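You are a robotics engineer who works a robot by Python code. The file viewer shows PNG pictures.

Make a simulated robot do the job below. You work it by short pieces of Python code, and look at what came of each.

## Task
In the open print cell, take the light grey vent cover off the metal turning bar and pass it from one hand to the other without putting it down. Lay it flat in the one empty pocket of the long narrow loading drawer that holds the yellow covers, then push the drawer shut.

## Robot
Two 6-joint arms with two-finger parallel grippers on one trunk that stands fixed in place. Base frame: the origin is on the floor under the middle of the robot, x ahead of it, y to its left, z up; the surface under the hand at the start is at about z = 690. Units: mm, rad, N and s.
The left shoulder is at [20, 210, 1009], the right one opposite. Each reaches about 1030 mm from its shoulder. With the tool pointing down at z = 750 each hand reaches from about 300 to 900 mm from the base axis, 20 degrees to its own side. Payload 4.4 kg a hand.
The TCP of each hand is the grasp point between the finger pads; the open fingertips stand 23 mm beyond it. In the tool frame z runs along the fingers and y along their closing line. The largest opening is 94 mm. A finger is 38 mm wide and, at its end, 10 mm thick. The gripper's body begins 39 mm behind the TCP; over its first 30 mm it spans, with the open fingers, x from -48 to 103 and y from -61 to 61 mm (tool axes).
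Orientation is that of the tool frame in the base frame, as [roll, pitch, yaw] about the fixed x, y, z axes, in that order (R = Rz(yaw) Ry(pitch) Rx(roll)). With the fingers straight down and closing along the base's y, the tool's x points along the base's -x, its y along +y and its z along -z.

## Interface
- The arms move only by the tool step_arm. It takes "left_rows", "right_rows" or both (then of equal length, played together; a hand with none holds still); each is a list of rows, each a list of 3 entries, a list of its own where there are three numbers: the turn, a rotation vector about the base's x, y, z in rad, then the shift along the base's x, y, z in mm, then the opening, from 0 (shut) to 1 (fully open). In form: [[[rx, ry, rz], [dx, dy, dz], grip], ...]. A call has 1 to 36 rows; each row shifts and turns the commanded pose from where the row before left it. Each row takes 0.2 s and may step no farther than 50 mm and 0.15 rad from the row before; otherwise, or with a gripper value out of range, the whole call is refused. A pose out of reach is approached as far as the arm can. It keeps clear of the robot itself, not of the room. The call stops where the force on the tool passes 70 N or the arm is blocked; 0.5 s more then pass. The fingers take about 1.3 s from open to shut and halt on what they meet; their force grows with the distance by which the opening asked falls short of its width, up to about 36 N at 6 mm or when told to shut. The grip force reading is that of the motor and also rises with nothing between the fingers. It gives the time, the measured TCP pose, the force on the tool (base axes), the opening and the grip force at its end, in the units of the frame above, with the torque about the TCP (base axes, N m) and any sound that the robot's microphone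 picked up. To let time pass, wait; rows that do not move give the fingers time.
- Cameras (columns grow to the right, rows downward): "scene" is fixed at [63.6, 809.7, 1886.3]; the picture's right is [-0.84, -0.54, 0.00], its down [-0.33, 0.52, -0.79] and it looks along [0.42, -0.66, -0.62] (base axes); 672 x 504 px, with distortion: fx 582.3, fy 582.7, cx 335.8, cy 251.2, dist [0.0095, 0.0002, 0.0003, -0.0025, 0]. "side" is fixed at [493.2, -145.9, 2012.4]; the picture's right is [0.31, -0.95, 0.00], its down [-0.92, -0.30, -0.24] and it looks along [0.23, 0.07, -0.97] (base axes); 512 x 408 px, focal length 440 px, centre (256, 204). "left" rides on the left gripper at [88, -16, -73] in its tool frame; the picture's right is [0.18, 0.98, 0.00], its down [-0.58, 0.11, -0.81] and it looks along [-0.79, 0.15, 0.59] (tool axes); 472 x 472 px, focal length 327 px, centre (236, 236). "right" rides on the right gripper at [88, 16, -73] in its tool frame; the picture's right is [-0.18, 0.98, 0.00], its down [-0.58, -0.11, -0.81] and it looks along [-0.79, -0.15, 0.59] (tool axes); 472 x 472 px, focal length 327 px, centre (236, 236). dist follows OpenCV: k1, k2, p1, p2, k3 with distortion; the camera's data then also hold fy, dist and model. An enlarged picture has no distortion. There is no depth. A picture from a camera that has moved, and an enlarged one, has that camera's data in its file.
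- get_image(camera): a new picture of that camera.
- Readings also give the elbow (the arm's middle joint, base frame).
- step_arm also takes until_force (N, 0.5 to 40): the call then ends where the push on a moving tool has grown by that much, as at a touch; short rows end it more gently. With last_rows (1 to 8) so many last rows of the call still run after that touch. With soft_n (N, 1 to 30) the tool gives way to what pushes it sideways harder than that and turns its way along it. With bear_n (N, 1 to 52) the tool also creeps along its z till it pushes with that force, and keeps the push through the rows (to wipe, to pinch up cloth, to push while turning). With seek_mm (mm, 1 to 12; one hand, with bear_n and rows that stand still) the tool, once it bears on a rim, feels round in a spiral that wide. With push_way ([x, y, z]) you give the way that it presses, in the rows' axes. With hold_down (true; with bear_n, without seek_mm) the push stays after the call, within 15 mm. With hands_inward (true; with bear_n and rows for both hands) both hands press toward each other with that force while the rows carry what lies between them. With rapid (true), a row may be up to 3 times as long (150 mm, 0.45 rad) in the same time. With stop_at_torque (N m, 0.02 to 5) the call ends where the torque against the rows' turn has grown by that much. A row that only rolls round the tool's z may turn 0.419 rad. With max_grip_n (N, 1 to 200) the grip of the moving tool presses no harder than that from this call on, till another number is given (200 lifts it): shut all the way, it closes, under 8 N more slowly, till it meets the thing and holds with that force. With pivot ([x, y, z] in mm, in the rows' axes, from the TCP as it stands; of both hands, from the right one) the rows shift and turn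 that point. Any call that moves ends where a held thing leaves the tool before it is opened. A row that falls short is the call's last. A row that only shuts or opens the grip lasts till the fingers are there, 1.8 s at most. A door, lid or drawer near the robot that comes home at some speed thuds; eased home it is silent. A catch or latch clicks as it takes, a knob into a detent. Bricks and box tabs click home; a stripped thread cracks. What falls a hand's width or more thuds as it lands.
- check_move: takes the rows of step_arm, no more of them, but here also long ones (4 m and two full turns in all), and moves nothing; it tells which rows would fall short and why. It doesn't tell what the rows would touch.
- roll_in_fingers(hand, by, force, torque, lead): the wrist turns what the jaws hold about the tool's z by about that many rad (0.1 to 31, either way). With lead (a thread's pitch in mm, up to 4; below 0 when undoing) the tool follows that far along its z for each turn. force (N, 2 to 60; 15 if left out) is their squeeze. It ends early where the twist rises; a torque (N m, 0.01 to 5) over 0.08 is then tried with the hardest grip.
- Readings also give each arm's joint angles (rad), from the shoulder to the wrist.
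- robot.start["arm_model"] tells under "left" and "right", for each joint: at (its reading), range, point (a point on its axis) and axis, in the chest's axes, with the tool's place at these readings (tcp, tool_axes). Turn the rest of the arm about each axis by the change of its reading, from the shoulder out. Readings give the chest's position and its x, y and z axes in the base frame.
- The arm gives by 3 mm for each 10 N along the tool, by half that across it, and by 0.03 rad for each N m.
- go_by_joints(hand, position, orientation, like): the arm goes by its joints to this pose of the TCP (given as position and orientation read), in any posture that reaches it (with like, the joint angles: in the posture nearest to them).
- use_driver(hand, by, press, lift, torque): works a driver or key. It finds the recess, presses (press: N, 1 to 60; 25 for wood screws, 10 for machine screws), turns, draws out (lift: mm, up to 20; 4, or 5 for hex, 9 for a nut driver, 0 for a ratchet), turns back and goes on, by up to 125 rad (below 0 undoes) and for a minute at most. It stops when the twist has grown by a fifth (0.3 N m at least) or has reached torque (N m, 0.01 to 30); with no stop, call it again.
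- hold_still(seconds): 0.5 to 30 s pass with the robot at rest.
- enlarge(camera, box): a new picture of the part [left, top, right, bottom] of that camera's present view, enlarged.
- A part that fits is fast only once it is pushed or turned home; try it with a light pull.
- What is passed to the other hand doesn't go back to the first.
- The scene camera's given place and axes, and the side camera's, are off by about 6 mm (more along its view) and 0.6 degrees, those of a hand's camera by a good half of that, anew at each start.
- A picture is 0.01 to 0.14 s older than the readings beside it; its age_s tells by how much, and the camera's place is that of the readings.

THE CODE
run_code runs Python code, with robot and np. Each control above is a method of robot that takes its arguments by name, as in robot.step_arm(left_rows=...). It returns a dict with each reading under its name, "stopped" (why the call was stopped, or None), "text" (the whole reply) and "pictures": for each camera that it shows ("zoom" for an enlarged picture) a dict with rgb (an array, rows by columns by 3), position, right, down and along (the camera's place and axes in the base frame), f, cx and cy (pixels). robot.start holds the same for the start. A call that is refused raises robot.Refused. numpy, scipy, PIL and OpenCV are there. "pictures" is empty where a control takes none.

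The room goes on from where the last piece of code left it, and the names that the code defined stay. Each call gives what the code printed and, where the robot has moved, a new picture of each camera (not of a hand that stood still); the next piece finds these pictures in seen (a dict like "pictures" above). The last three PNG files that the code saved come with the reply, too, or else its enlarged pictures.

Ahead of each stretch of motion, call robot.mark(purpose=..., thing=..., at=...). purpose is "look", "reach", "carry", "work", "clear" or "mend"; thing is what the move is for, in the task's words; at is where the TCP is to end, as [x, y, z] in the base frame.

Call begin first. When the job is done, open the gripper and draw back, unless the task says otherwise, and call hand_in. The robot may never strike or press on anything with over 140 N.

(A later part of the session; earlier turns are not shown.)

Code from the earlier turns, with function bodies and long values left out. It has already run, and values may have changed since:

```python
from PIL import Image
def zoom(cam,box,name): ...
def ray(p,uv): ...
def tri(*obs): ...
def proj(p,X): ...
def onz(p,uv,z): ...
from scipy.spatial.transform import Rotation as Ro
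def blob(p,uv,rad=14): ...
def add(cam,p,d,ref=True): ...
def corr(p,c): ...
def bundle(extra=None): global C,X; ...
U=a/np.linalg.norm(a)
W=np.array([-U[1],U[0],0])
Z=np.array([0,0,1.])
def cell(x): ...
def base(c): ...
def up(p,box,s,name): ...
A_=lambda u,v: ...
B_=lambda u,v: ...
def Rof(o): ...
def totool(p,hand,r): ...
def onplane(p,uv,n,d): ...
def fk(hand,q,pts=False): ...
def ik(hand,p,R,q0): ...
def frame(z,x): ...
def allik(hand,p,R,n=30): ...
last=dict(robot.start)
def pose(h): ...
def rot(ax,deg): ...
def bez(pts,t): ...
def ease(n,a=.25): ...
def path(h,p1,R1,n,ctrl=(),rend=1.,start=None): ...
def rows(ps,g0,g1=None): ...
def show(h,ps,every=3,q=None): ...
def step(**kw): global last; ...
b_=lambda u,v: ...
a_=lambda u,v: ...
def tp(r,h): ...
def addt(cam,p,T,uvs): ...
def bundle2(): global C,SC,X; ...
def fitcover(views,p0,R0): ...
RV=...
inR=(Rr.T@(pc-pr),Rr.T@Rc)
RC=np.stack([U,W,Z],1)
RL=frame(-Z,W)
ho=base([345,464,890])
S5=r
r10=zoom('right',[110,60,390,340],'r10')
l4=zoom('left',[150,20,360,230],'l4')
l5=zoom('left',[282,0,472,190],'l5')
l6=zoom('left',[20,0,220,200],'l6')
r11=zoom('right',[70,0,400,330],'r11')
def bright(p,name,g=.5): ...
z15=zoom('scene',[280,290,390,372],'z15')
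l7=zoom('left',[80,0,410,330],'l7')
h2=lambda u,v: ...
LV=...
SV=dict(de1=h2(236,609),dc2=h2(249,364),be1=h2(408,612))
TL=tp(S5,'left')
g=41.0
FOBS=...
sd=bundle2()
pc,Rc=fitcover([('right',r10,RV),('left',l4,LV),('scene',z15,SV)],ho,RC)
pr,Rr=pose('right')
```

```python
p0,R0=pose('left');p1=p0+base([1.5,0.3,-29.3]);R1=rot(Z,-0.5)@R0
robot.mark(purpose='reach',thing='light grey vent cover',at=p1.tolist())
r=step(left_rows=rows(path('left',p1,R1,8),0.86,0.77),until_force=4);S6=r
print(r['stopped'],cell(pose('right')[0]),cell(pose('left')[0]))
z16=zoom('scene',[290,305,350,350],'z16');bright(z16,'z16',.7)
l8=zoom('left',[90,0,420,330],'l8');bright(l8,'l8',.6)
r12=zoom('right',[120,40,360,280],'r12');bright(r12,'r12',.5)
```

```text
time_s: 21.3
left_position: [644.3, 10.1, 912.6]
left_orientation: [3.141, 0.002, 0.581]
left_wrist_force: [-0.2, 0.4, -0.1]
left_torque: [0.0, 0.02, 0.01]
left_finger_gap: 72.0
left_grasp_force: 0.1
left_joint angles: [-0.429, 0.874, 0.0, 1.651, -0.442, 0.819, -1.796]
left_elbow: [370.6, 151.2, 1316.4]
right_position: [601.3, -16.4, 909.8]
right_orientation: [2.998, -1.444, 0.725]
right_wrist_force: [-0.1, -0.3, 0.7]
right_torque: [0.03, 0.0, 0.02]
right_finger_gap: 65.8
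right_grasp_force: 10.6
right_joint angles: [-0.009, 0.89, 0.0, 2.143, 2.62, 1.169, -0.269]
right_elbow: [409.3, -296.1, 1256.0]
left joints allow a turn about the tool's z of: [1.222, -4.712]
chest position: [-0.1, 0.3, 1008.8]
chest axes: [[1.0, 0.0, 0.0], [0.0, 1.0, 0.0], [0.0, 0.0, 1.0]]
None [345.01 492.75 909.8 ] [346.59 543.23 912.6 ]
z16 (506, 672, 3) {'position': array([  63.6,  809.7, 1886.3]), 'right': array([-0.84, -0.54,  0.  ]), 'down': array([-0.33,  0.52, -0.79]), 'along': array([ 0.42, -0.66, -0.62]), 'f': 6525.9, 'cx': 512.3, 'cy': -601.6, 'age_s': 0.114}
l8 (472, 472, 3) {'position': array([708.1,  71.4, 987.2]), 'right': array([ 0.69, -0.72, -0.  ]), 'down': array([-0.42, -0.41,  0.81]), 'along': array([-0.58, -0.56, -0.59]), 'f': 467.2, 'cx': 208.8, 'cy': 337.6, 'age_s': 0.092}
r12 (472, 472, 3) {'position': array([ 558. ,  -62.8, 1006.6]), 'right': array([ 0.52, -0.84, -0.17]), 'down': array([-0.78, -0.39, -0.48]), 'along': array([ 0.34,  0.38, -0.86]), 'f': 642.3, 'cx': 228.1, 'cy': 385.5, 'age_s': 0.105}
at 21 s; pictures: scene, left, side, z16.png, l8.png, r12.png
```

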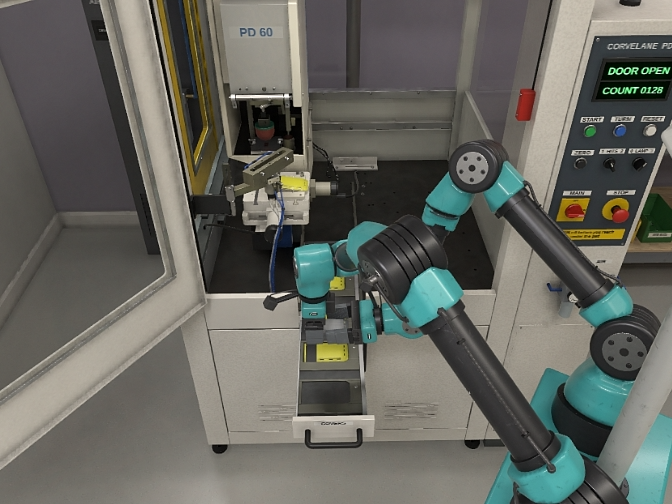

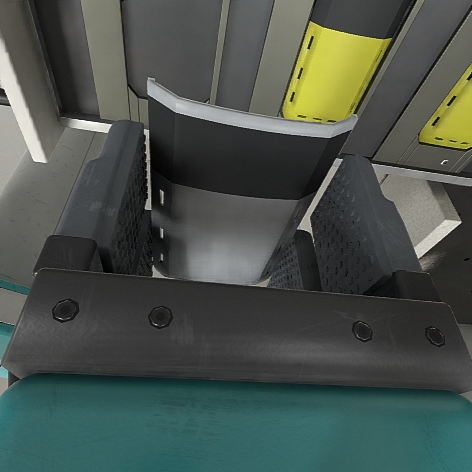

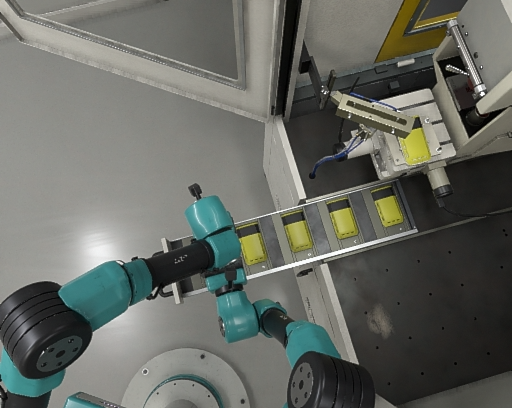

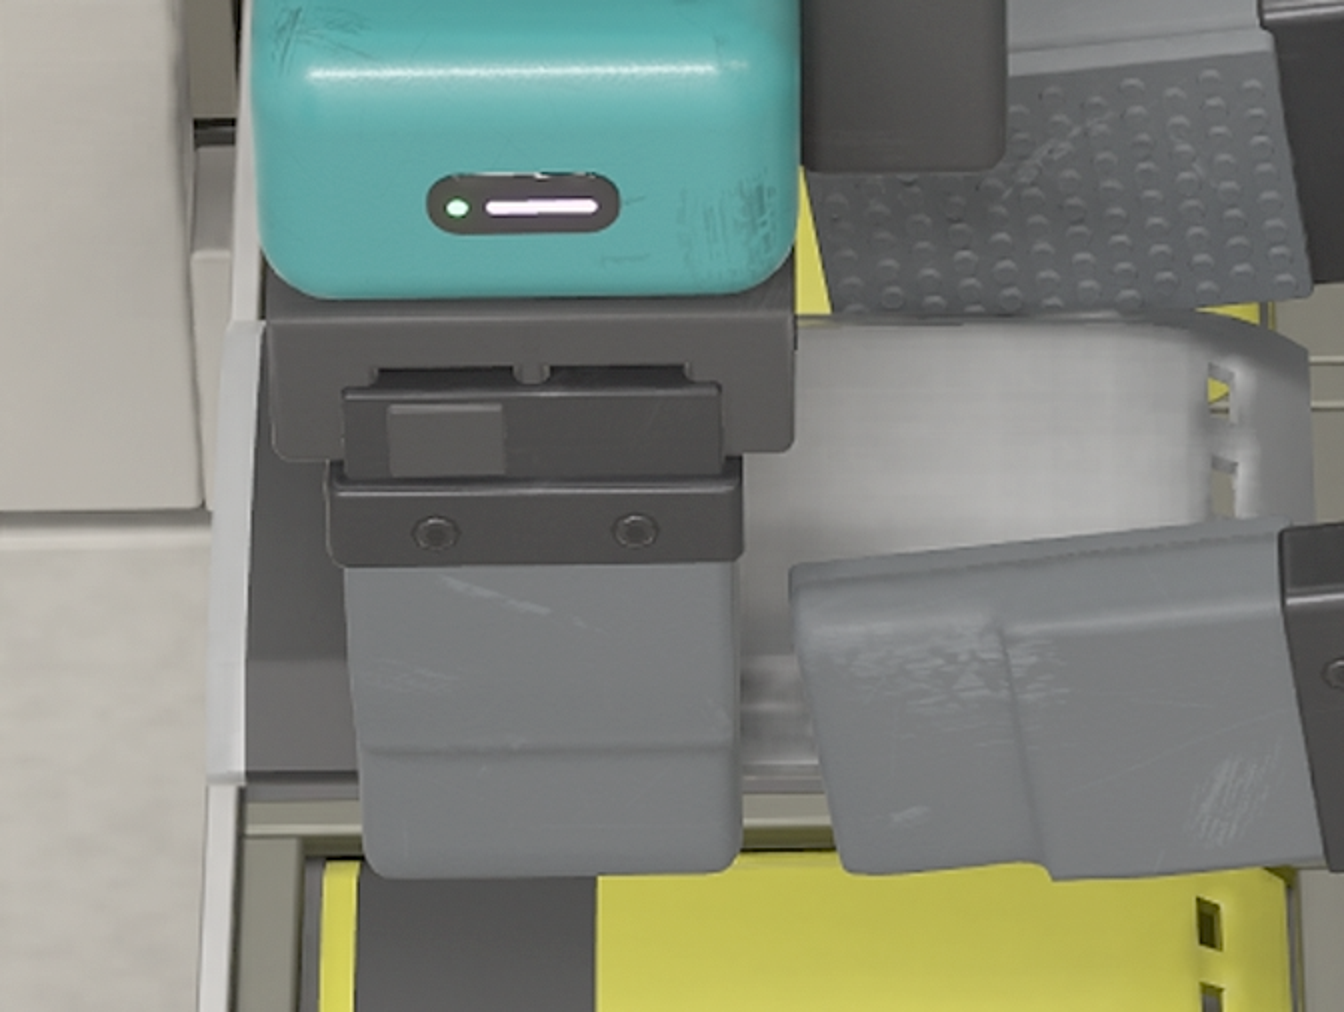

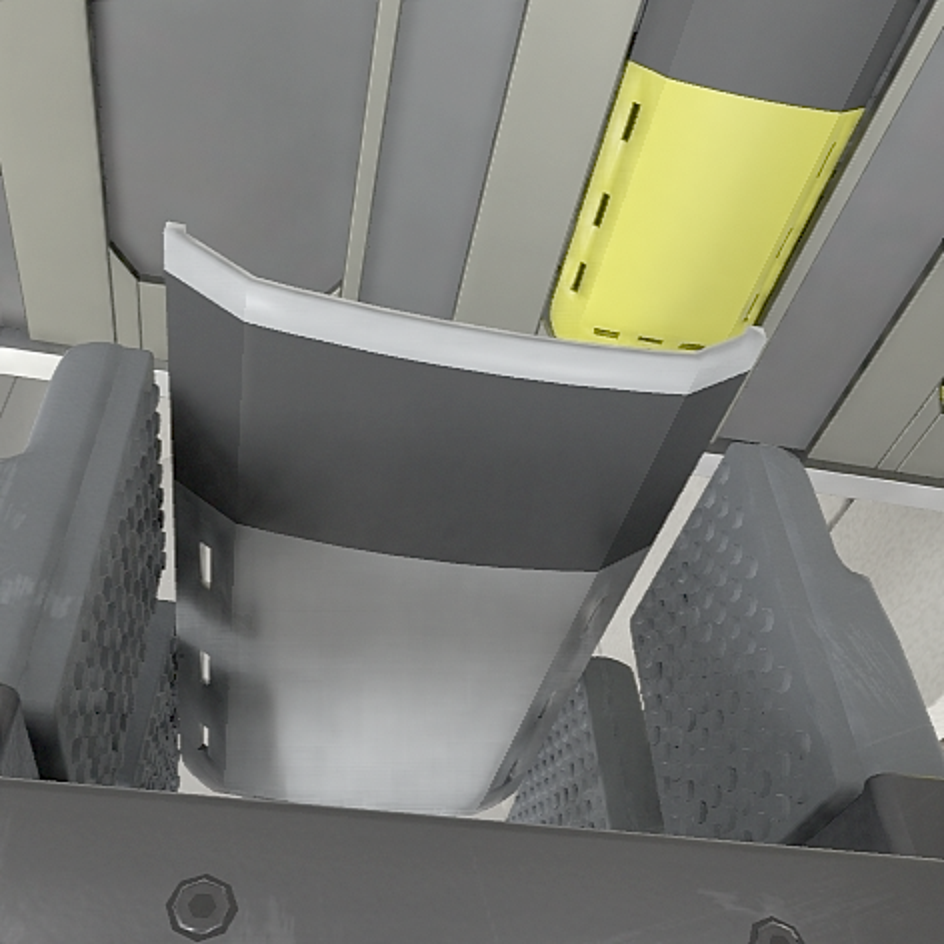

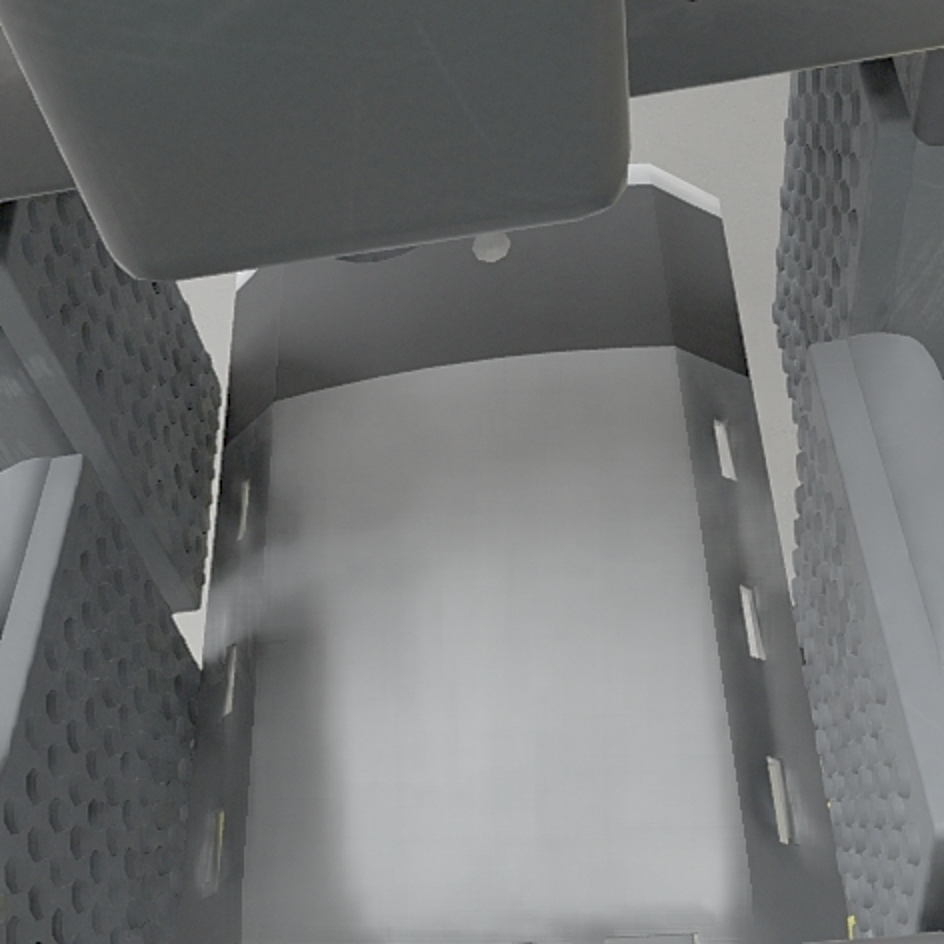

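```python
d=base([-0.7,0,0.9]);zr=[0,0,0]
robot.mark(purpose='reach',thing='light grey vent cover',at=(pose('left')[0]+d).tolist())
r=step(left_rows=[[zr,d.tolist(),0.77],[zr,zr,0.0],[zr,zr,0.0],[zr,zr,0.0]],max_grip_n=12);S7=r
print(r['stopped'],cell(pose('right')[0]),cell(pose('left')[0]))
z16=zoom('scene',[290,305,350,350],'z16');bright(z16,'z16',.7)
l9=zoom('left',[90,0,420,330],'l9');bright(l9,'l9',.6)
```

```text
time_s: 22.6
left_position: [642.8, 10.9, 914.1]
left_orientation: [-3.14, 0.001, 0.577]
left_wrist_force: [-0.2, 0.8, -0.1]
left_mean force: [-0.77, 0.44, -0.22]
left_torque: [0.01, 0.02, 0.01]
left_finger_gap: 65.5
left_grasp_force: 10.1
left_joint angles: [-0.429, 0.871, 0.0, 1.651, -0.44, 0.822, -1.803]
left_elbow: [367.1, 150.5, 1320.1]
right_position: [601.4, -16.4, 909.8]
right_orientation: [2.998, -1.444, 0.722]
right_wrist_force: [1.0, -1.1, -0.4]
right_mean force: [0.18, -0.3, -0.56]
right_torque: [-0.01, -0.03, -0.07]
right_finger_gap: 65.8
right_grasp_force: 10.4
right_joint angles: [-0.009, 0.892, 0.0, 2.143, 2.621, 1.169, -0.269]
right_elbow: [409.3, -296.1, 1256.0]
left joints allow a turn about the tool's z of: [1.222, -4.712]
chest position: [-0.1, 0.3, 1008.8]
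chest axes: [[1.0, 0.0, 0.0], [0.0, 1.0, 0.0], [0.0, 0.0, 1.0]]
None [345.06 492.83 909.8 ] [345.1  542.42 914.1 ]
z16 (506, 672, 3) {'position': array([  63.6,  809.7, 1886.3]), 'right': array([-0.84, -0.54,  0.  ]), 'down': array([-0.33,  0.52, -0.79]), 'along': array([ 0.42, -0.66, -0.62]), 'f': 6525.9, 'cx': 512.3, 'cy': -601.6, 'age_s': 0.109}
l9 (472, 472, 3) {'position': array([708.7,  73.2, 987.5]), 'right': array([ 0.69, -0.72, -0.  ]), 'down': array([-0.43, -0.41,  0.81]), 'along': array([-0.59, -0.56, -0.59]), 'f': 467.2, 'cx': 208.8, 'cy': 337.6, 'age_s': 0.087}
at 23 s; pictures: scene, left, side, z16.png, l9.png
```

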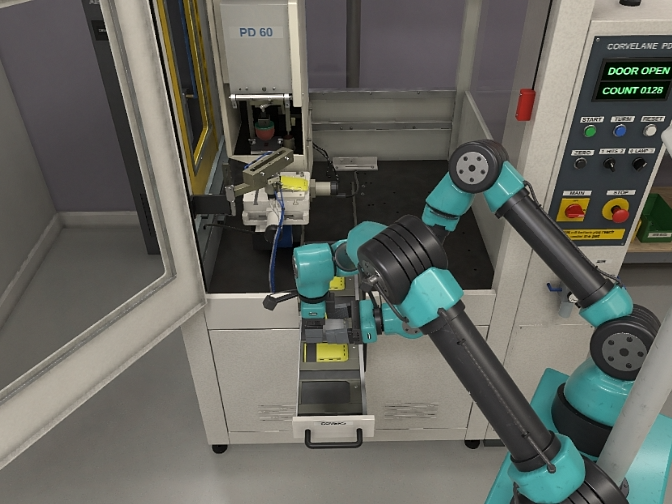

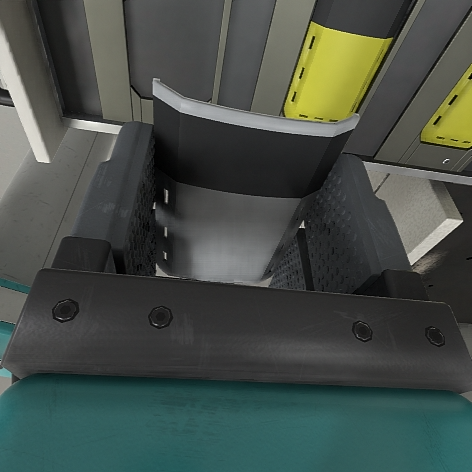

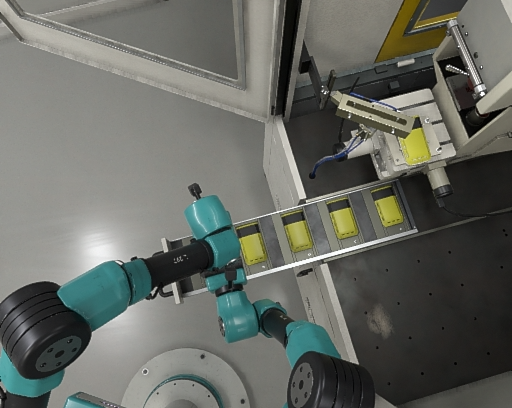

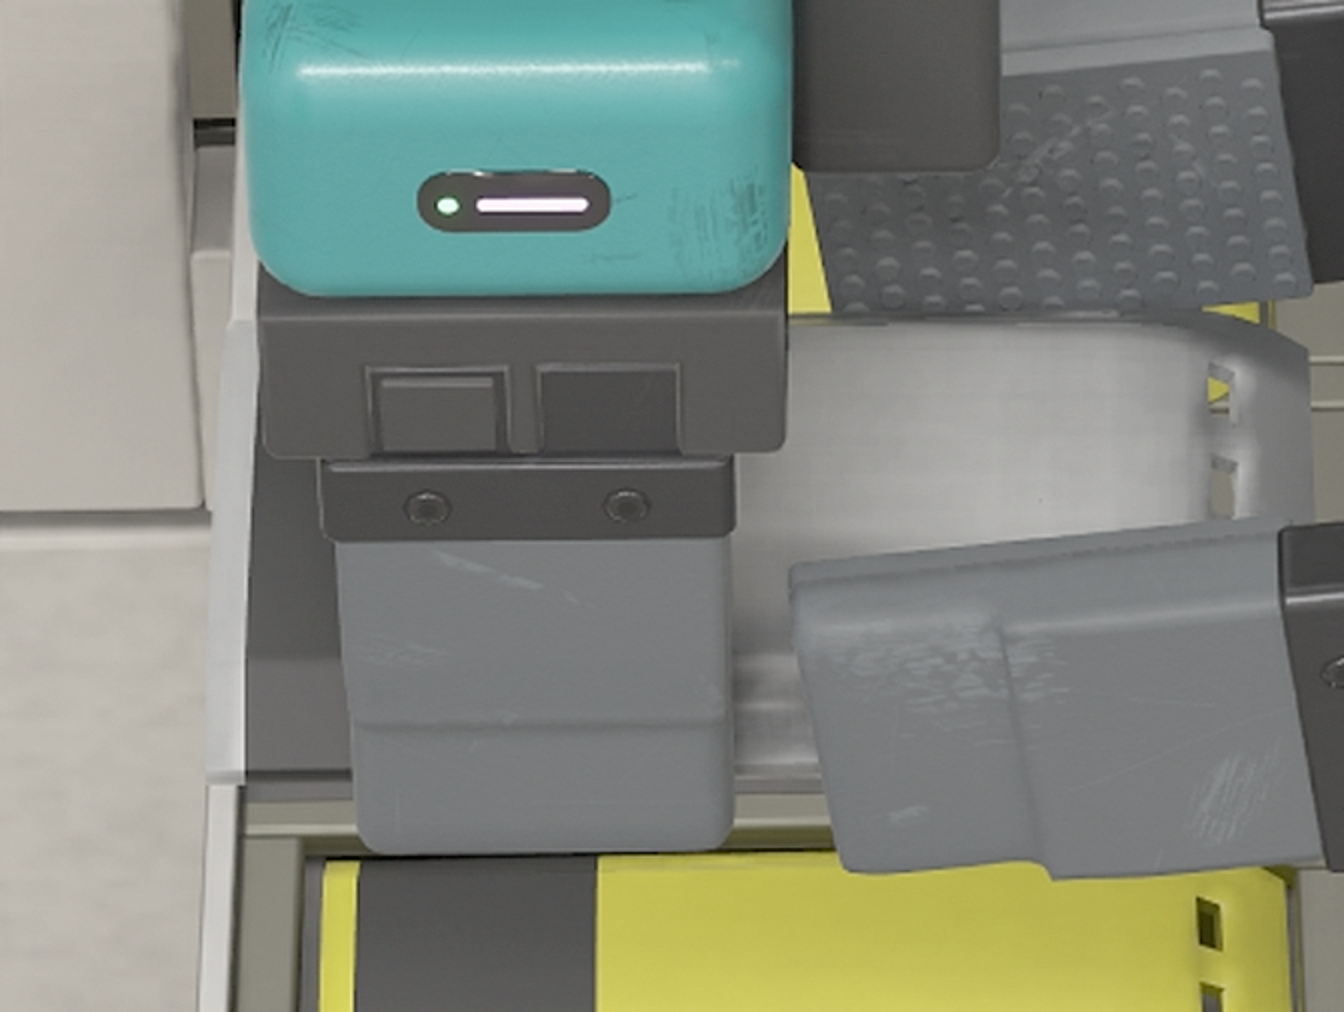

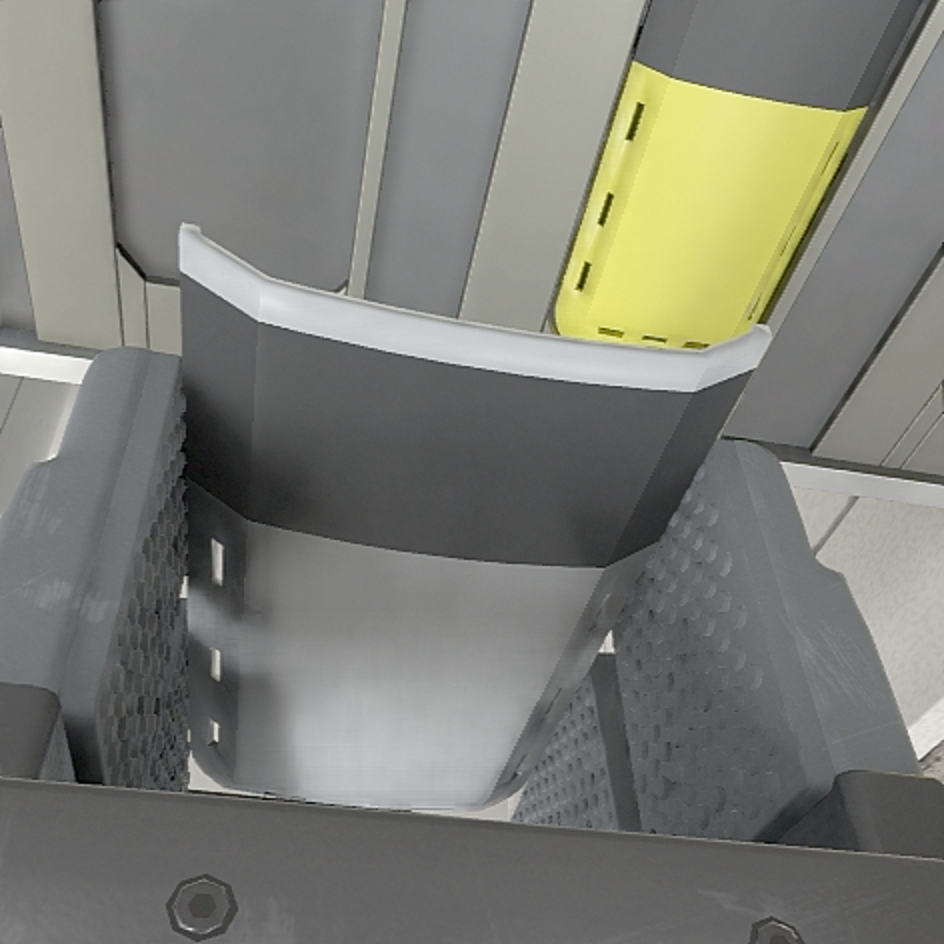

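```python
p0,R0=pose('right')
pk=base([400,285,985]);Rk=rot(U,-30)@R0
n=16
ss=ease(n);rv=Ro.from_matrix(Rk@R0.T).as_rotvec()
def sm(x):x=np.clip(x,0,1);return x*x*(3-2*x)
ps=[(p0,R0)]+[(bez([p0,p0-90*W,p0-160*W+10*Z,pk],s),Ro.from_rotvec(rv*sm((s-.2)/.8)).as_matrix()@R0) for s in ss]
q=show('right',ps,2)
rR=[[zr,zr,0.9]]+rows(ps,1.0)
print(robot.check_move(right_rows=rR)['text'])
print('right pts',[cell(x).round() for x in fk('right',q,True)[2][3:]])
for c in([300,540,741],[125,502,735],[330,502,735],[545,502,735]):
    ql,e=ik('left',base(c),RL,last['left_joint angles']);print(c,ql,e,[cell(x).round() for x in fk('left',ql,True)[2][3:]])
```

```text
0 tcp [345. 493. 910.] wr [344. 317. 932.] el [ 473.  178. 1256.] [-0.01  0.89  0.    2.14  2.62  1.17 -0.27] 0.0
2 tcp [345. 478. 910.] wr [344. 302. 932.] el [ 478.  172. 1258.] [ 0.01  0.88  0.    2.18  2.61  1.19 -0.28] 0.0
4 tcp [345. 442. 911.] wr [344. 267. 933.] el [ 489.  155. 1261.] [ 0.05  0.86  0.    2.27  2.57  1.25 -0.31] 0.0
6 tcp [347. 406. 915.] wr [346. 232. 946.] el [ 498.  131. 1273.] [ 0.1   0.8   0.    2.35  2.55  1.23 -0.34] 0.0
8 tcp [352. 373. 923.] wr [351. 204. 974.] el [ 497.   95. 1302.] [ 0.13  0.71  0.    2.43  2.56  1.1  -0.35] 0.0
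10 tcp [360. 343. 935.] wr [ 359.  183. 1010.] el [ 484.   51. 1339.] [ 0.15  0.59  0.    2.47  2.56  0.9  -0.32] 0.0
12 tcp [374. 316. 953.] wr [ 373.  167. 1048.] el [ 463.    3. 1374.] [ 0.16  0.45  0.    2.48  2.52  0.66 -0.25] 0.0
14 tcp [391. 293. 974.] wr [ 390.  152. 1080.] el [ 440.  -38. 1399.] [ 0.18  0.34  0.    2.44  2.37  0.48 -0.09] 0.0
16 tcp [400. 285. 985.] wr [ 399.  144. 1092.] el [ 430.  -54. 1407.] [0.18 0.29 0.   2.42 2.27 0.43 0.03] 0.0
every row is in reach
right pts [array([ 430.,  -54., 1407.]), array([ 463.,   26., 1317.]), array([ 399.,  144., 1092.]), array([ 399.,  200., 1050.])]
[300, 540, 741] [-0.28  1.05  0.    1.84 -0.79  0.48 -1.52] 2.7935134356997344e-13 [array([  99.,  449., 1233.]), array([ 181.,  475., 1141.]), array([300., 540., 918.]), array([300., 540., 848.])]
[125, 502, 735] [ 0.03  0.86  0.    2.34 -1.77  0.36 -0.8 ] 3.440753597469149e-13 [array([ -40.,  508., 1262.]), array([  13.,  513., 1148.]), array([125., 502., 912.]), array([125., 502., 842.])]
[330, 502, 735] [-0.36  1.09  0.    1.84 -0.79  0.47 -1.44] 2.6411659283417287e-13 [array([ 126.,  427., 1230.]), array([ 209.,  446., 1137.]), array([330., 502., 912.]), array([330., 502., 842.])]
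[545, 502, 735] [-0.53  1.48  0.    0.91 -0.37  0.97 -1.79] 1.9771925446155086e-13 [array([ 244.,  348., 1091.]), array([ 358.,  388., 1055.]), array([545., 502., 912.]), array([545., 502., 842.])]
at 23 s; pictures: scene, side
```

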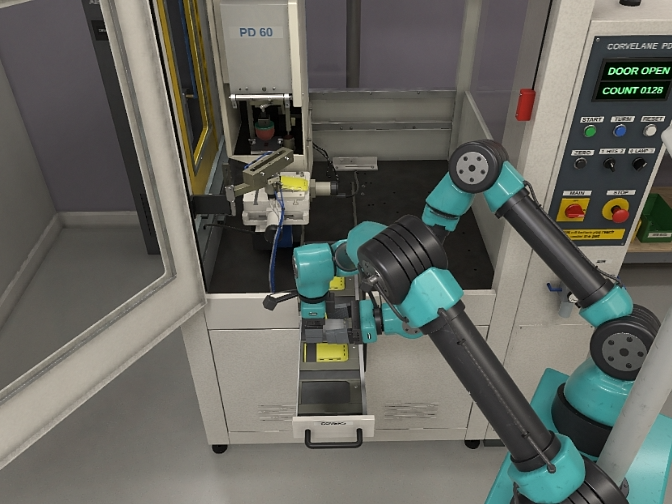

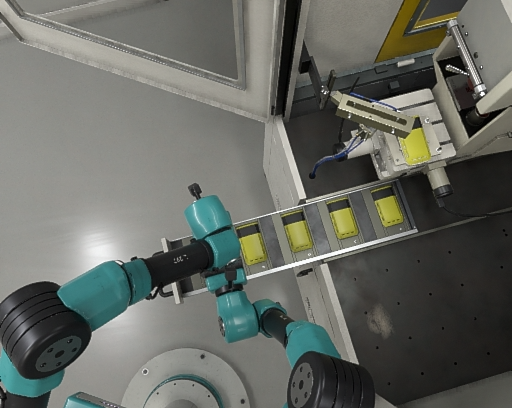

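```python
pk=base([380,265,1025]);Rk=rot(U,-42)@R0
rv=Ro.from_matrix(Rk@R0.T).as_rotvec()
ps=[(p0,R0)]+[(bez([p0,p0-90*W,p0-160*W+25*Z,pk],s),Ro.from_rotvec(rv*sm((s-.12)/.88)).as_matrix()@R0) for s in ss]
q=show('right',ps,2)
rR=[[zr,zr,0.9]]+rows(ps,1.0)
t=robot.check_move(right_rows=rR)['text'];print(t)
if 'every row is in reach' in t:
    robot.mark(purpose='clear',thing='light grey vent cover',at=pk.tolist())
    r=step(right_rows=rR);S8=r
    print(r['stopped'],cell(pose('right')[0]),cell(pose('left')[0]))
    z17=zoom('scene',[290,305,350,350],'z17');bright(z17,'z17',.7)
    l10=zoom('left',[90,0,420,330],'l10');bright(l10,'l10',.6)
```

```text
0 tcp [345. 493. 910.] wr [344. 317. 932.] el [ 473.  178. 1256.] [-0.01  0.89  0.    2.14  2.62  1.17 -0.27] 0.0
2 tcp [345. 478. 910.] wr [344. 302. 932.] el [ 478.  172. 1258.] [ 0.01  0.88  0.    2.18  2.61  1.19 -0.28] 0.0
4 tcp [345. 442. 913.] wr [344. 267. 938.] el [ 488.  153. 1265.] [ 0.05  0.84  0.    2.27  2.58  1.23 -0.31] 0.0
6 tcp [347. 405. 921.] wr [345. 234. 964.] el [ 489.  121. 1292.] [ 0.08  0.76  0.    2.36  2.59  1.13 -0.33] 0.0
8 tcp [349. 371. 934.] wr [ 348.  209. 1005.] el [ 478.   76. 1332.] [ 0.09  0.63  0.    2.44  2.62  0.92 -0.33] 0.0
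10 tcp [355. 337. 953.] wr [ 354.  192. 1054.] el [ 453.   24. 1375.] [ 0.08  0.48  0.    2.47  2.64  0.63 -0.3 ] 0.0
12 tcp [363. 305. 979.] wr [ 362.  178. 1102.] el [ 422.  -31. 1408.] [ 0.07  0.32  0.    2.45  2.57  0.33 -0.19] 0.0
14 tcp [ 374.  277. 1010.] wr [ 373.  159. 1141.] el [ 366.  -62. 1441.] [-0.2   0.2   0.    2.36  1.12 -0.03  1.5 ] 2.3
15 tcp [ 378.  268. 1021.] wr [ 377.  148. 1146.] el [ 360.  -76. 1444.] [-0.21  0.17  0.    2.39  0.95 -0.03  1.69] 9.9
16 tcp [ 380.  265. 1025.] wr [ 380.  144. 1149.] el [ 357.  -82. 1445.] [-0.22  0.15  0.    2.4   0.87 -0.03  1.77] 12.0
right hand would fall short: row 15, 16 (row 15: the arm can't take that pose from this posture; short by 8.0 mm and 0.017 rad; no clear posture reaches the last pose from here; it does with the tool turned by [0.157, 0.105, 0.175] rad about the base axes)
at 23 s; pictures: scene, side
```

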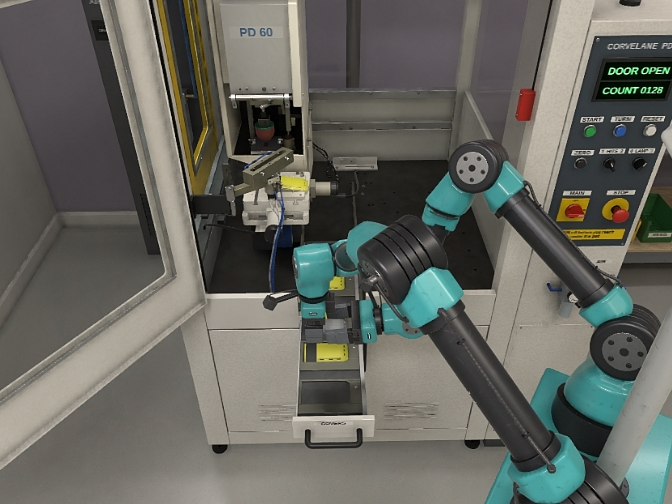

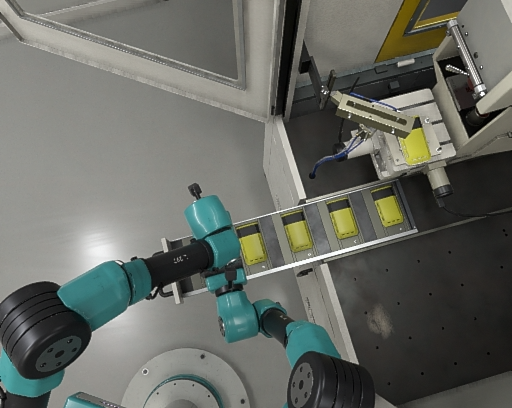

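```python
for tu,tw in((0,0),(25,0),(40,0),(25,-20),(30,-30),(0,-20),(20,20)):
    Rp=rot(W,-tu)@rot(U,tw)@RL;ql=last['left_joint angles'];print(tu,tw,cell(Rp[:,2]))
    for c in([115,502,735],[230,502,735],[330,502,735],[430,502,735],[535,502,735]):
        ql,e=ik('left',base(c),Rp,ql);print('  ',c,ql,round(e,1),[cell(x).round() for x in fk('left',ql,True)[2][3:6]])
```

```text
0 0 [ 0.  0. -1.]
   [115, 502, 735] [ 0.05  0.85  0.    2.36 -1.81  0.36 -0.78] 0.0 [array([ -49.,  510., 1262.]), array([   2.,  515., 1148.]), array([115., 502., 912.])]
   [230, 502, 735] [-0.2   0.97  0.    2.13 -1.26  0.36 -1.1 ] 0.0 [array([  54.,  468., 1254.]), array([ 119.,  479., 1148.]), array([230., 502., 912.])]
   [330, 502, 735] [-0.36  1.09  0.    1.84 -0.79  0.47 -1.44] 0.0 [array([ 126.,  427., 1230.]), array([ 209.,  446., 1137.]), array([330., 502., 912.])]
   [430, 502, 735] [-0.45  1.24  0.    1.48 -0.53  0.65 -1.64] 0.0 [array([ 184.,  393., 1185.]), array([ 283.,  421., 1112.]), array([430., 502., 912.])]
   [535, 502, 735] [-0.52  1.45  0.    0.97 -0.38  0.93 -1.77] 0.0 [array([ 239.,  353., 1103.]), array([ 351.,  392., 1062.]), array([535., 502., 912.])]
25 0 [ 0.42 -0.   -0.91]
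   [115, 502, 735] [-0.    0.86  0.    2.3  -0.08 -0.25 -2.52] 0.0 [array([ -33.,  501., 1268.]), array([  22.,  511., 1156.]), array([ 40., 502., 895.])]
   [230, 502, 735] [-0.18  0.96  0.    2.05  0.21 -0.11 -2.63] 0.0 [array([  47.,  471., 1256.]), array([ 117.,  491., 1154.]), array([155., 502., 895.])]
   [330, 502, 735] [-0.29  1.05  0.    1.87  0.08 -0.01 -2.39] 14.1 [array([ 101.,  447., 1235.]), array([ 181.,  470., 1142.]), array([248., 508., 892.])]
   [430, 502, 735] [-0.37  1.16  0.    1.72 -0.68  0.08 -1.55] 8.4 [array([ 147.,  423., 1206.]), array([ 233.,  445., 1118.]), array([358., 509., 897.])]
   [535, 502, 735] [-0.47  1.32  0.    1.31 -0.29  0.31 -1.85] 0.0 [array([ 207.,  381., 1154.]), array([ 310.,  413., 1090.]), array([460., 502., 895.])]
40 0 [ 0.64 -0.   -0.77]
   [115, 502, 735] [ 0.12  0.87  0.    2.41 -0.57 -0.56 -2.2 ] 0.0 [array([ -68.,  525., 1247.]), array([ -22.,  523., 1130.]), array([  1., 502., 871.])]
   [230, 502, 735] [-0.1   0.96  0.    2.23 -0.45 -0.49 -2.08] 0.0 [array([  23.,  494., 1242.]), array([  79.,  498., 1130.]), array([116., 502., 871.])]
   [330, 502, 735] [-0.24  1.05  0.    2.03 -0.41 -0.39 -1.97] 0.0 [array([  87.,  463., 1228.]), array([ 155.,  474., 1123.]), array([216., 502., 871.])]
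   [430, 502, 735] [-0.34  1.15  0.    1.79 -0.44 -0.26 -1.83] 0.0 [array([ 140.,  432., 1203.]), array([ 221.,  450., 1109.]), array([316., 502., 871.])]
   [535, 502, 735] [-0.42  1.29  0.    1.51 -0.69 -0.12 -1.5 ] 0.0 [array([ 187.,  404., 1159.]), array([ 280.,  429., 1078.]), array([421., 502., 871.])]
25 -20 [ 0.4  -0.34 -0.85]
   [115, 502, 735] [ 0.05  0.88  0.    2.02  0.37  0.37 -3.  ] 23.5 [array([ -42.,  514., 1254.]), array([  23.,  552., 1154.]), array([ 60., 566., 895.])]
   [230, 502, 735] [-0.1   0.99  0.    1.84  0.51  0.42 -3.  ] 1.9 [array([  30.,  497., 1232.]), array([ 106.,  537., 1141.]), array([161., 563., 887.])]
   [330, 502, 735] [-0.22  1.09  0.    1.63  0.46  0.48 -2.82] 0.0 [array([  92.,  471., 1209.]), array([ 179.,  513., 1130.]), array([260., 562., 886.])]
   [430, 502, 735] [-0.32  1.22  0.    1.37  0.38  0.59 -2.63] 0.0 [array([ 149.,  440., 1173.]), array([ 247.,  487., 1109.]), array([360., 562., 886.])]
   [535, 502, 735] [-0.4   1.4   0.    0.98  0.3   0.77 -2.44] 0.0 [array([ 206.,  403., 1109.]), array([ 313.,  456., 1070.]), array([465., 562., 886.])]
30 -30 [ 0.43 -0.5  -0.75]
   [115, 502, 735] [ 0.06  0.91  0.    1.92  0.37  0.6  -3.  ] 50.9 [array([ -40.,  522., 1240.]), array([  26.,  568., 1144.]), array([ 69., 597., 888.])]
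   [230, 502, 735] [-0.07  1.02  0.    1.73  0.5   0.66 -3.  ] 27.4 [array([  30.,  506., 1216.]), array([ 107.,  555., 1129.]), array([171., 595., 879.])]
   [330, 502, 735] [-0.17  1.13  0.    1.53  0.6   0.7  -3.  ] 1.8 [array([  85.,  488., 1187.]), array([ 171.,  539., 1111.]), array([255., 591., 869.])]
   [430, 502, 735] [-0.27  1.26  0.    1.26  0.56  0.79 -2.83] 0.0 [array([ 143.,  458., 1149.]), array([ 240.,  513., 1090.]), array([353., 590., 868.])]
   [535, 502, 735] [-0.36  1.45  0.    0.85  0.49  0.95 -2.62] 0.0 [array([ 201.,  418., 1081.]), array([ 306.,  479., 1049.]), array([458., 590., 868.])]
0 -20 [-0.   -0.34 -0.94]
   [115, 502, 735] [-0.05  0.9   0.    2.08 -0.29  0.47 -2.17] 0.0 [array([  -5.,  497., 1257.]), array([  61.,  524., 1154.]), array([115., 562., 901.])]
   [230, 502, 735] [-0.21  1.02  0.    1.83 -0.15  0.61 -2.17] 0.0 [array([  71.,  470., 1234.]), array([ 151.,  503., 1143.]), array([230., 562., 901.])]
   [330, 502, 735] [-0.31  1.15  0.    1.56 -0.07  0.76 -2.13] 0.0 [array([ 129.,  444., 1201.]), array([ 222.,  482., 1125.]), array([330., 562., 901.])]
   [430, 502, 735] [-0.39  1.3   0.    1.22 -0.03  0.95 -2.09] 0.0 [array([ 184.,  414., 1149.]), array([ 288.,  459., 1095.]), array([430., 562., 901.])]
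   [535, 502, 735] [-0.46  1.57  0.    0.61 -0.    1.29 -2.05] 0.0 [array([ 241.,  367., 1040.]), array([ 352.,  423., 1027.]), array([535., 562., 901.])]
20 20 [ 0.32  0.34 -0.88]
   [115, 502, 735] [ 0.21  0.89  0.    2.43 -2.86  0.71  0.11] 17.7 [array([ -92.,  542., 1227.]), array([ -49.,  536., 1109.]), array([ 73., 442., 897.])]
   [230, 502, 735] [ 0.    0.98  0.    2.26 -2.75  0.63  0.17] 0.0 [array([  -3.,  519., 1221.]), array([  48.,  520., 1107.]), array([173., 442., 891.])]
   [330, 502, 735] [-0.17  1.06  0.    2.07 -2.5   0.53  0.09] 0.0 [array([  70.,  484., 1214.]), array([ 132.,  493., 1106.]), array([273., 441., 891.])]
   [430, 502, 735] [-0.31  1.16  0.    1.84 -2.18  0.45 -0.12] 0.0 [array([ 135.,  443., 1194.]), array([ 210.,  458., 1095.]), array([373., 441., 891.])]
   [535, 502, 735] [-0.45  1.31  0.    1.52 -1.66  0.42 -0.54] 0.0 [array([ 200.,  391., 1155.]), array([ 292.,  412., 1072.]), array([478., 441., 891.])]
at 23 s; pictures: none, as the robot has not moved
```

```python
pk=base([395,275,975]);Rk=rot(U,-30)@R0
rv=Ro.from_matrix(Rk@R0.T).as_rotvec()
ps=[(p0,R0)]+[(bez([p0,p0-90*W,p0-160*W+20*Z,pk],s),Ro.from_rotvec(rv*sm((s-.1)/.85)).as_matrix()@R0) for s in ss]
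q=show('right',ps,2)
rR=[[zr,zr,0.9]]+rows(ps,1.0)
t=robot.check_move(right_rows=rR)['text'];print(t)
if 'every row is in reach' in t:
    robot.mark(purpose='clear',thing='light grey vent cover',at=pk.tolist())
    r=step(right_rows=rR);S8=r
    print(r['stopped'],cell(pose('right')[0]),cell(pose('left')[0]))
    z17=zoom('scene',[290,305,350,350],'z17');bright(z17,'z17',.7)
    l10=zoom('left',[90,0,420,330],'l10');bright(l10,'l10',.6)
```

```text
0 tcp [345. 493. 910.] wr [344. 317. 932.] el [ 473.  178. 1256.] [-0.01  0.89  0.    2.14  2.62  1.17 -0.27] 0.0
2 tcp [345. 478. 910.] wr [344. 302. 932.] el [ 478.  172. 1258.] [ 0.01  0.88  0.    2.18  2.61  1.19 -0.28] 0.0
4 tcp [345. 442. 912.] wr [344. 267. 937.] el [ 488.  153. 1265.] [ 0.05  0.85  0.    2.27  2.58  1.22 -0.31] 0.0
6 tcp [347. 406. 917.] wr [346. 234. 958.] el [ 492.  124. 1286.] [ 0.08  0.77  0.    2.36  2.58  1.15 -0.33] 0.0
8 tcp [351. 372. 925.] wr [350. 206. 988.] el [ 488.   86. 1316.] [ 0.11  0.67  0.    2.43  2.59  1.   -0.34] 0.0
10 tcp [359. 340. 937.] wr [ 358.  185. 1022.] el [ 476.   44. 1349.] [ 0.13  0.56  0.    2.48  2.59  0.81 -0.32] 0.0
12 tcp [371. 310. 951.] wr [ 370.  165. 1053.] el [ 460.   -0. 1377.] [ 0.16  0.44  0.    2.49  2.54  0.62 -0.26] 0.0
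14 tcp [387. 285. 967.] wr [ 386.  144. 1074.] el [ 444.  -38. 1396.] [ 0.19  0.34  0.    2.47  2.4   0.5  -0.13] 0.0
16 tcp [395. 275. 975.] wr [ 394.  134. 1082.] el [ 437.  -53. 1403.] [ 0.21  0.31  0.    2.46  2.31  0.47 -0.05] 0.0
every row is in reach
time_s: 26.9
left_position: [642.9, 10.8, 914.0]
left_orientation: [-3.14, 0.001, 0.577]
left_wrist_force: [0.4, -0.3, -0.5]
left_torque: [-0.03, 0.01, -0.01]
left_finger_gap: 65.5
left_grasp_force: 10.1
left_joint angles: [-0.429, 0.871, 0.0, 1.651, -0.44, 0.82, -1.803]
left_elbow: [367.1, 150.5, 1320.1]
right_position: [446.7, -178.7, 972.7]
right_orientation: [3.114, -0.926, 0.612]
right_wrist_force: [0.5, -0.4, -0.6]
right_torque: [-0.02, 0.02, 0.03]
right_finger_gap: 93.6
right_grasp_force: 0.1
right_joint angles: [0.216, 0.311, 0.0, 2.463, 2.309, 0.48, -0.052]
right_elbow: [196.0, -394.3, 1401.6]
right joints allow a turn about the tool's z of: [2.967, -2.967]
chest position: [-0.1, 0.3, 1008.8]
chest axes: [[1.0, 0.0, 0.0], [0.0, 1.0, 0.0], [0.0, 0.0, 1.0]]
None [395.26 274.3  972.7 ] [345.23 542.45 914.  ]
z17 (506, 672, 3) {'position': array([  63.6,  809.7, 1886.3]), 'right': array([-0.84, -0.54,  0.  ]), 'down': array([-0.33,  0.52, -0.79]), 'along': array([ 0.42, -0.66, -0.62]), 'f': 6525.9, 'cx': 512.3, 'cy': -601.6, 'age_s': 0.092}
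l10 (472, 472, 3) {'position': array([708.8,  73. , 987.4]), 'right': array([ 0.69, -0.72, -0.  ]), 'down': array([-0.43, -0.41,  0.81]), 'along': array([-0.59, -0.56, -0.59]), 'f': 467.2, 'cx': 208.8, 'cy': 337.6, 'age_s': 0.104}
at 27 s; pictures: scene, right, side, z17.png, l10.png
```

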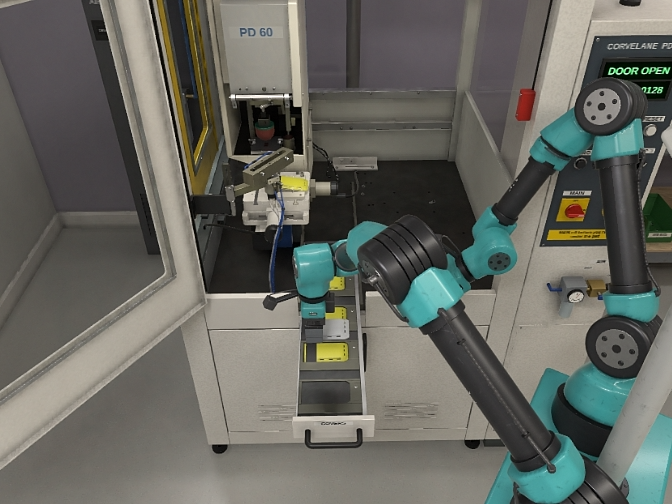

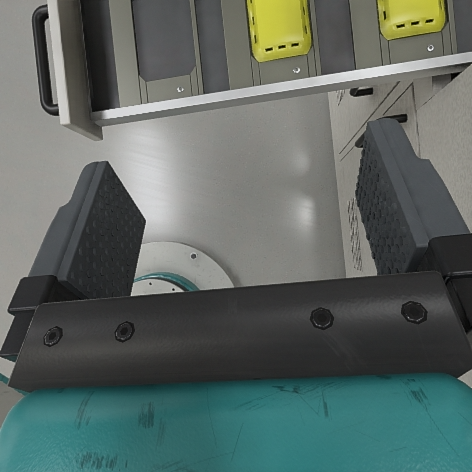

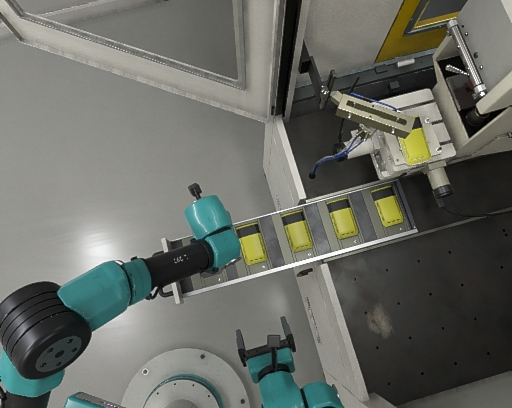

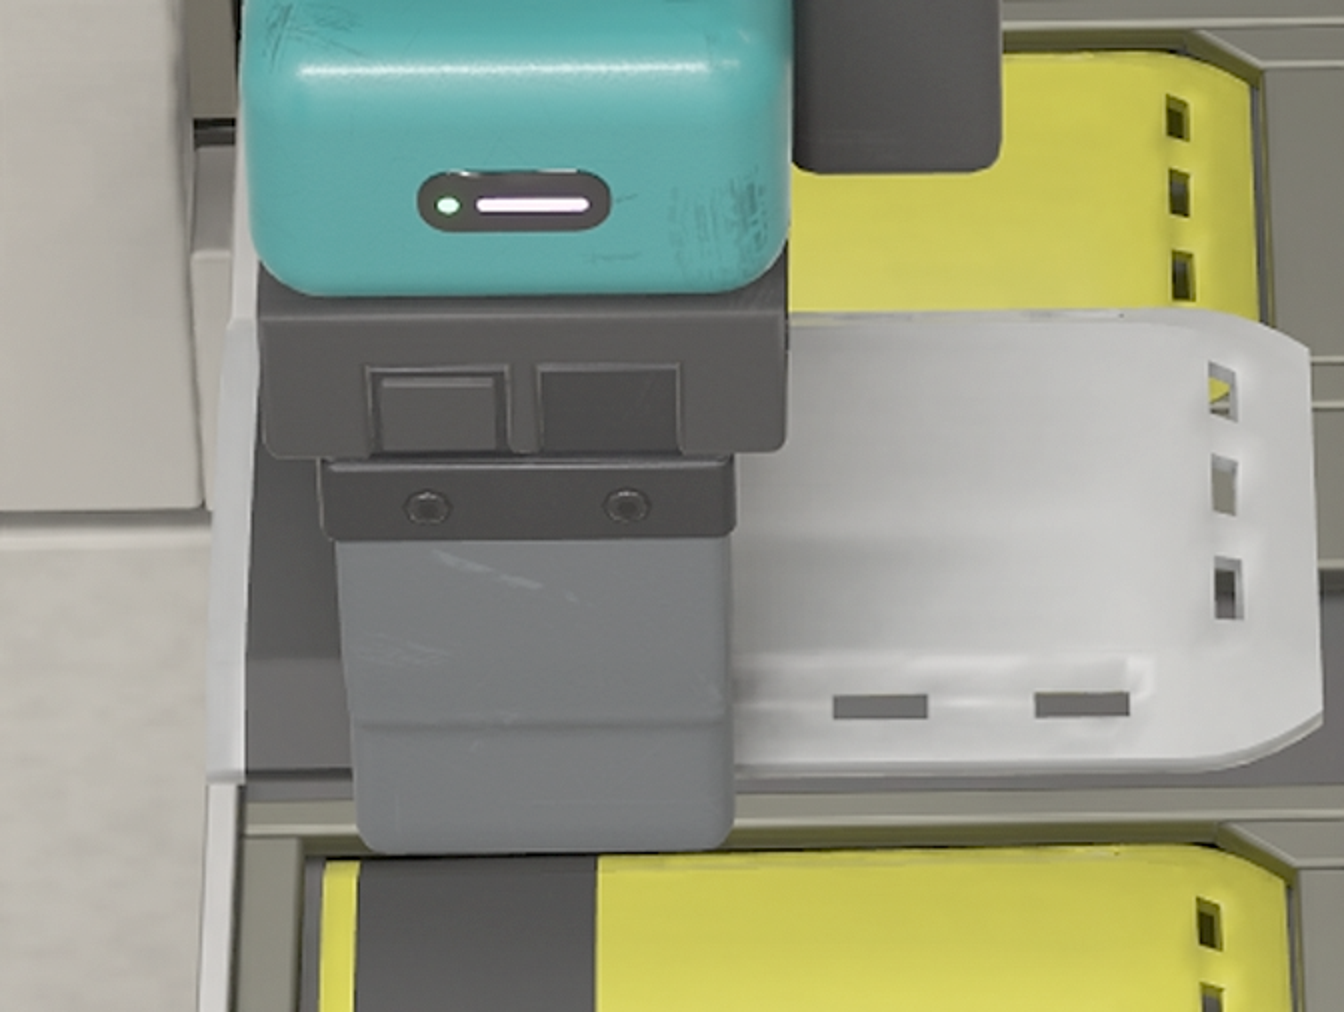

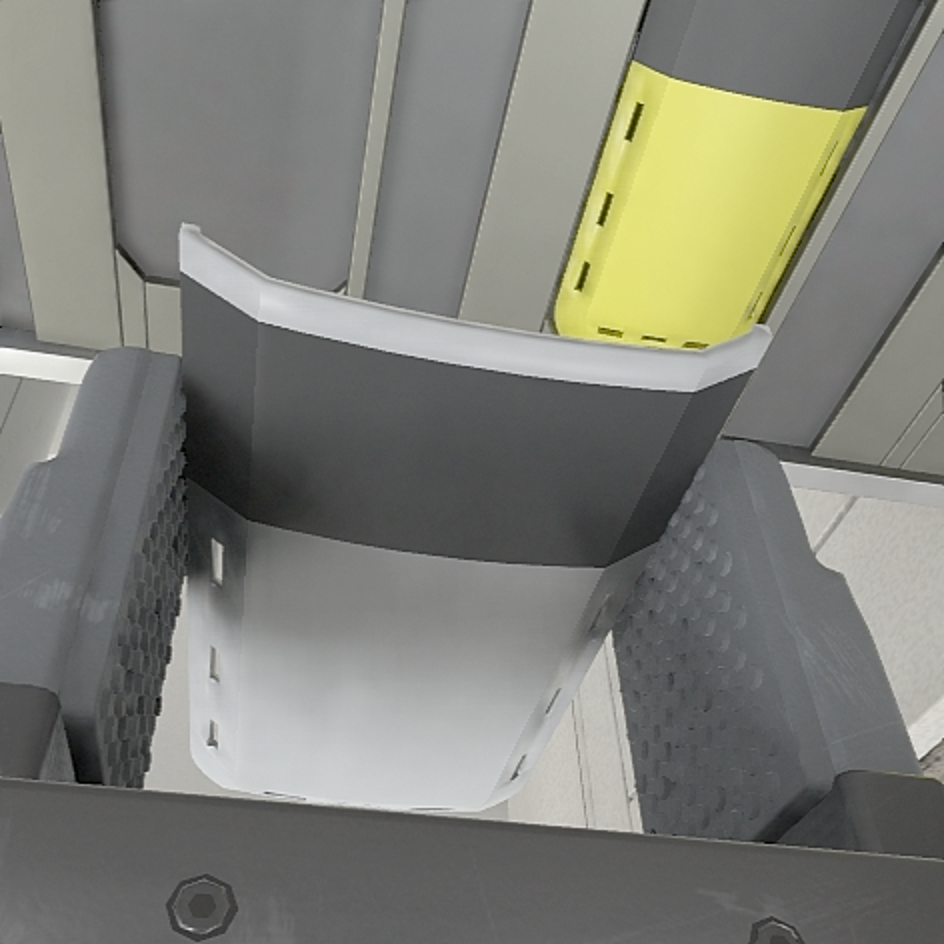

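```python
r13=zoom('right',[105,0,225,120],'r13');bright(r13,'r13',.7)
r14=zoom('right',[220,0,340,120],'r14')
r15=zoom('right',[10,0,160,150],'r15')
```

```text
r13 (472, 472, 3) {'position': array([ 451.4, -192.9, 1088.5]), 'right': array([ 0.46, -0.88, -0.13]), 'down': array([-0.89, -0.46,  0.02]), 'along': array([-0.08,  0.11, -0.99]), 'f': 1284.7, 'cx': 515.3, 'cy': 928.3, 'age_s': 0.117}
r14 (472, 472, 3) {'position': array([ 451.4, -192.9, 1088.5]), 'right': array([ 0.46, -0.88, -0.13]), 'down': array([-0.89, -0.46,  0.02]), 'along': array([-0.08,  0.11, -0.99]), 'f': 1284.7, 'cx': 62.9, 'cy': 928.3, 'age_s': 0.117}
r15 (472, 472, 3) {'position': array([ 451.4, -192.9, 1088.5]), 'right': array([ 0.46, -0.88, -0.13]), 'down': array([-0.89, -0.46,  0.02]), 'along': array([-0.08,  0.11, -0.99]), 'f': 1027.7, 'cx': 711.1, 'cy': 742.6, 'age_s': 0.117}
at 27 s; pictures: r13.png, r14.png, r15.png
```

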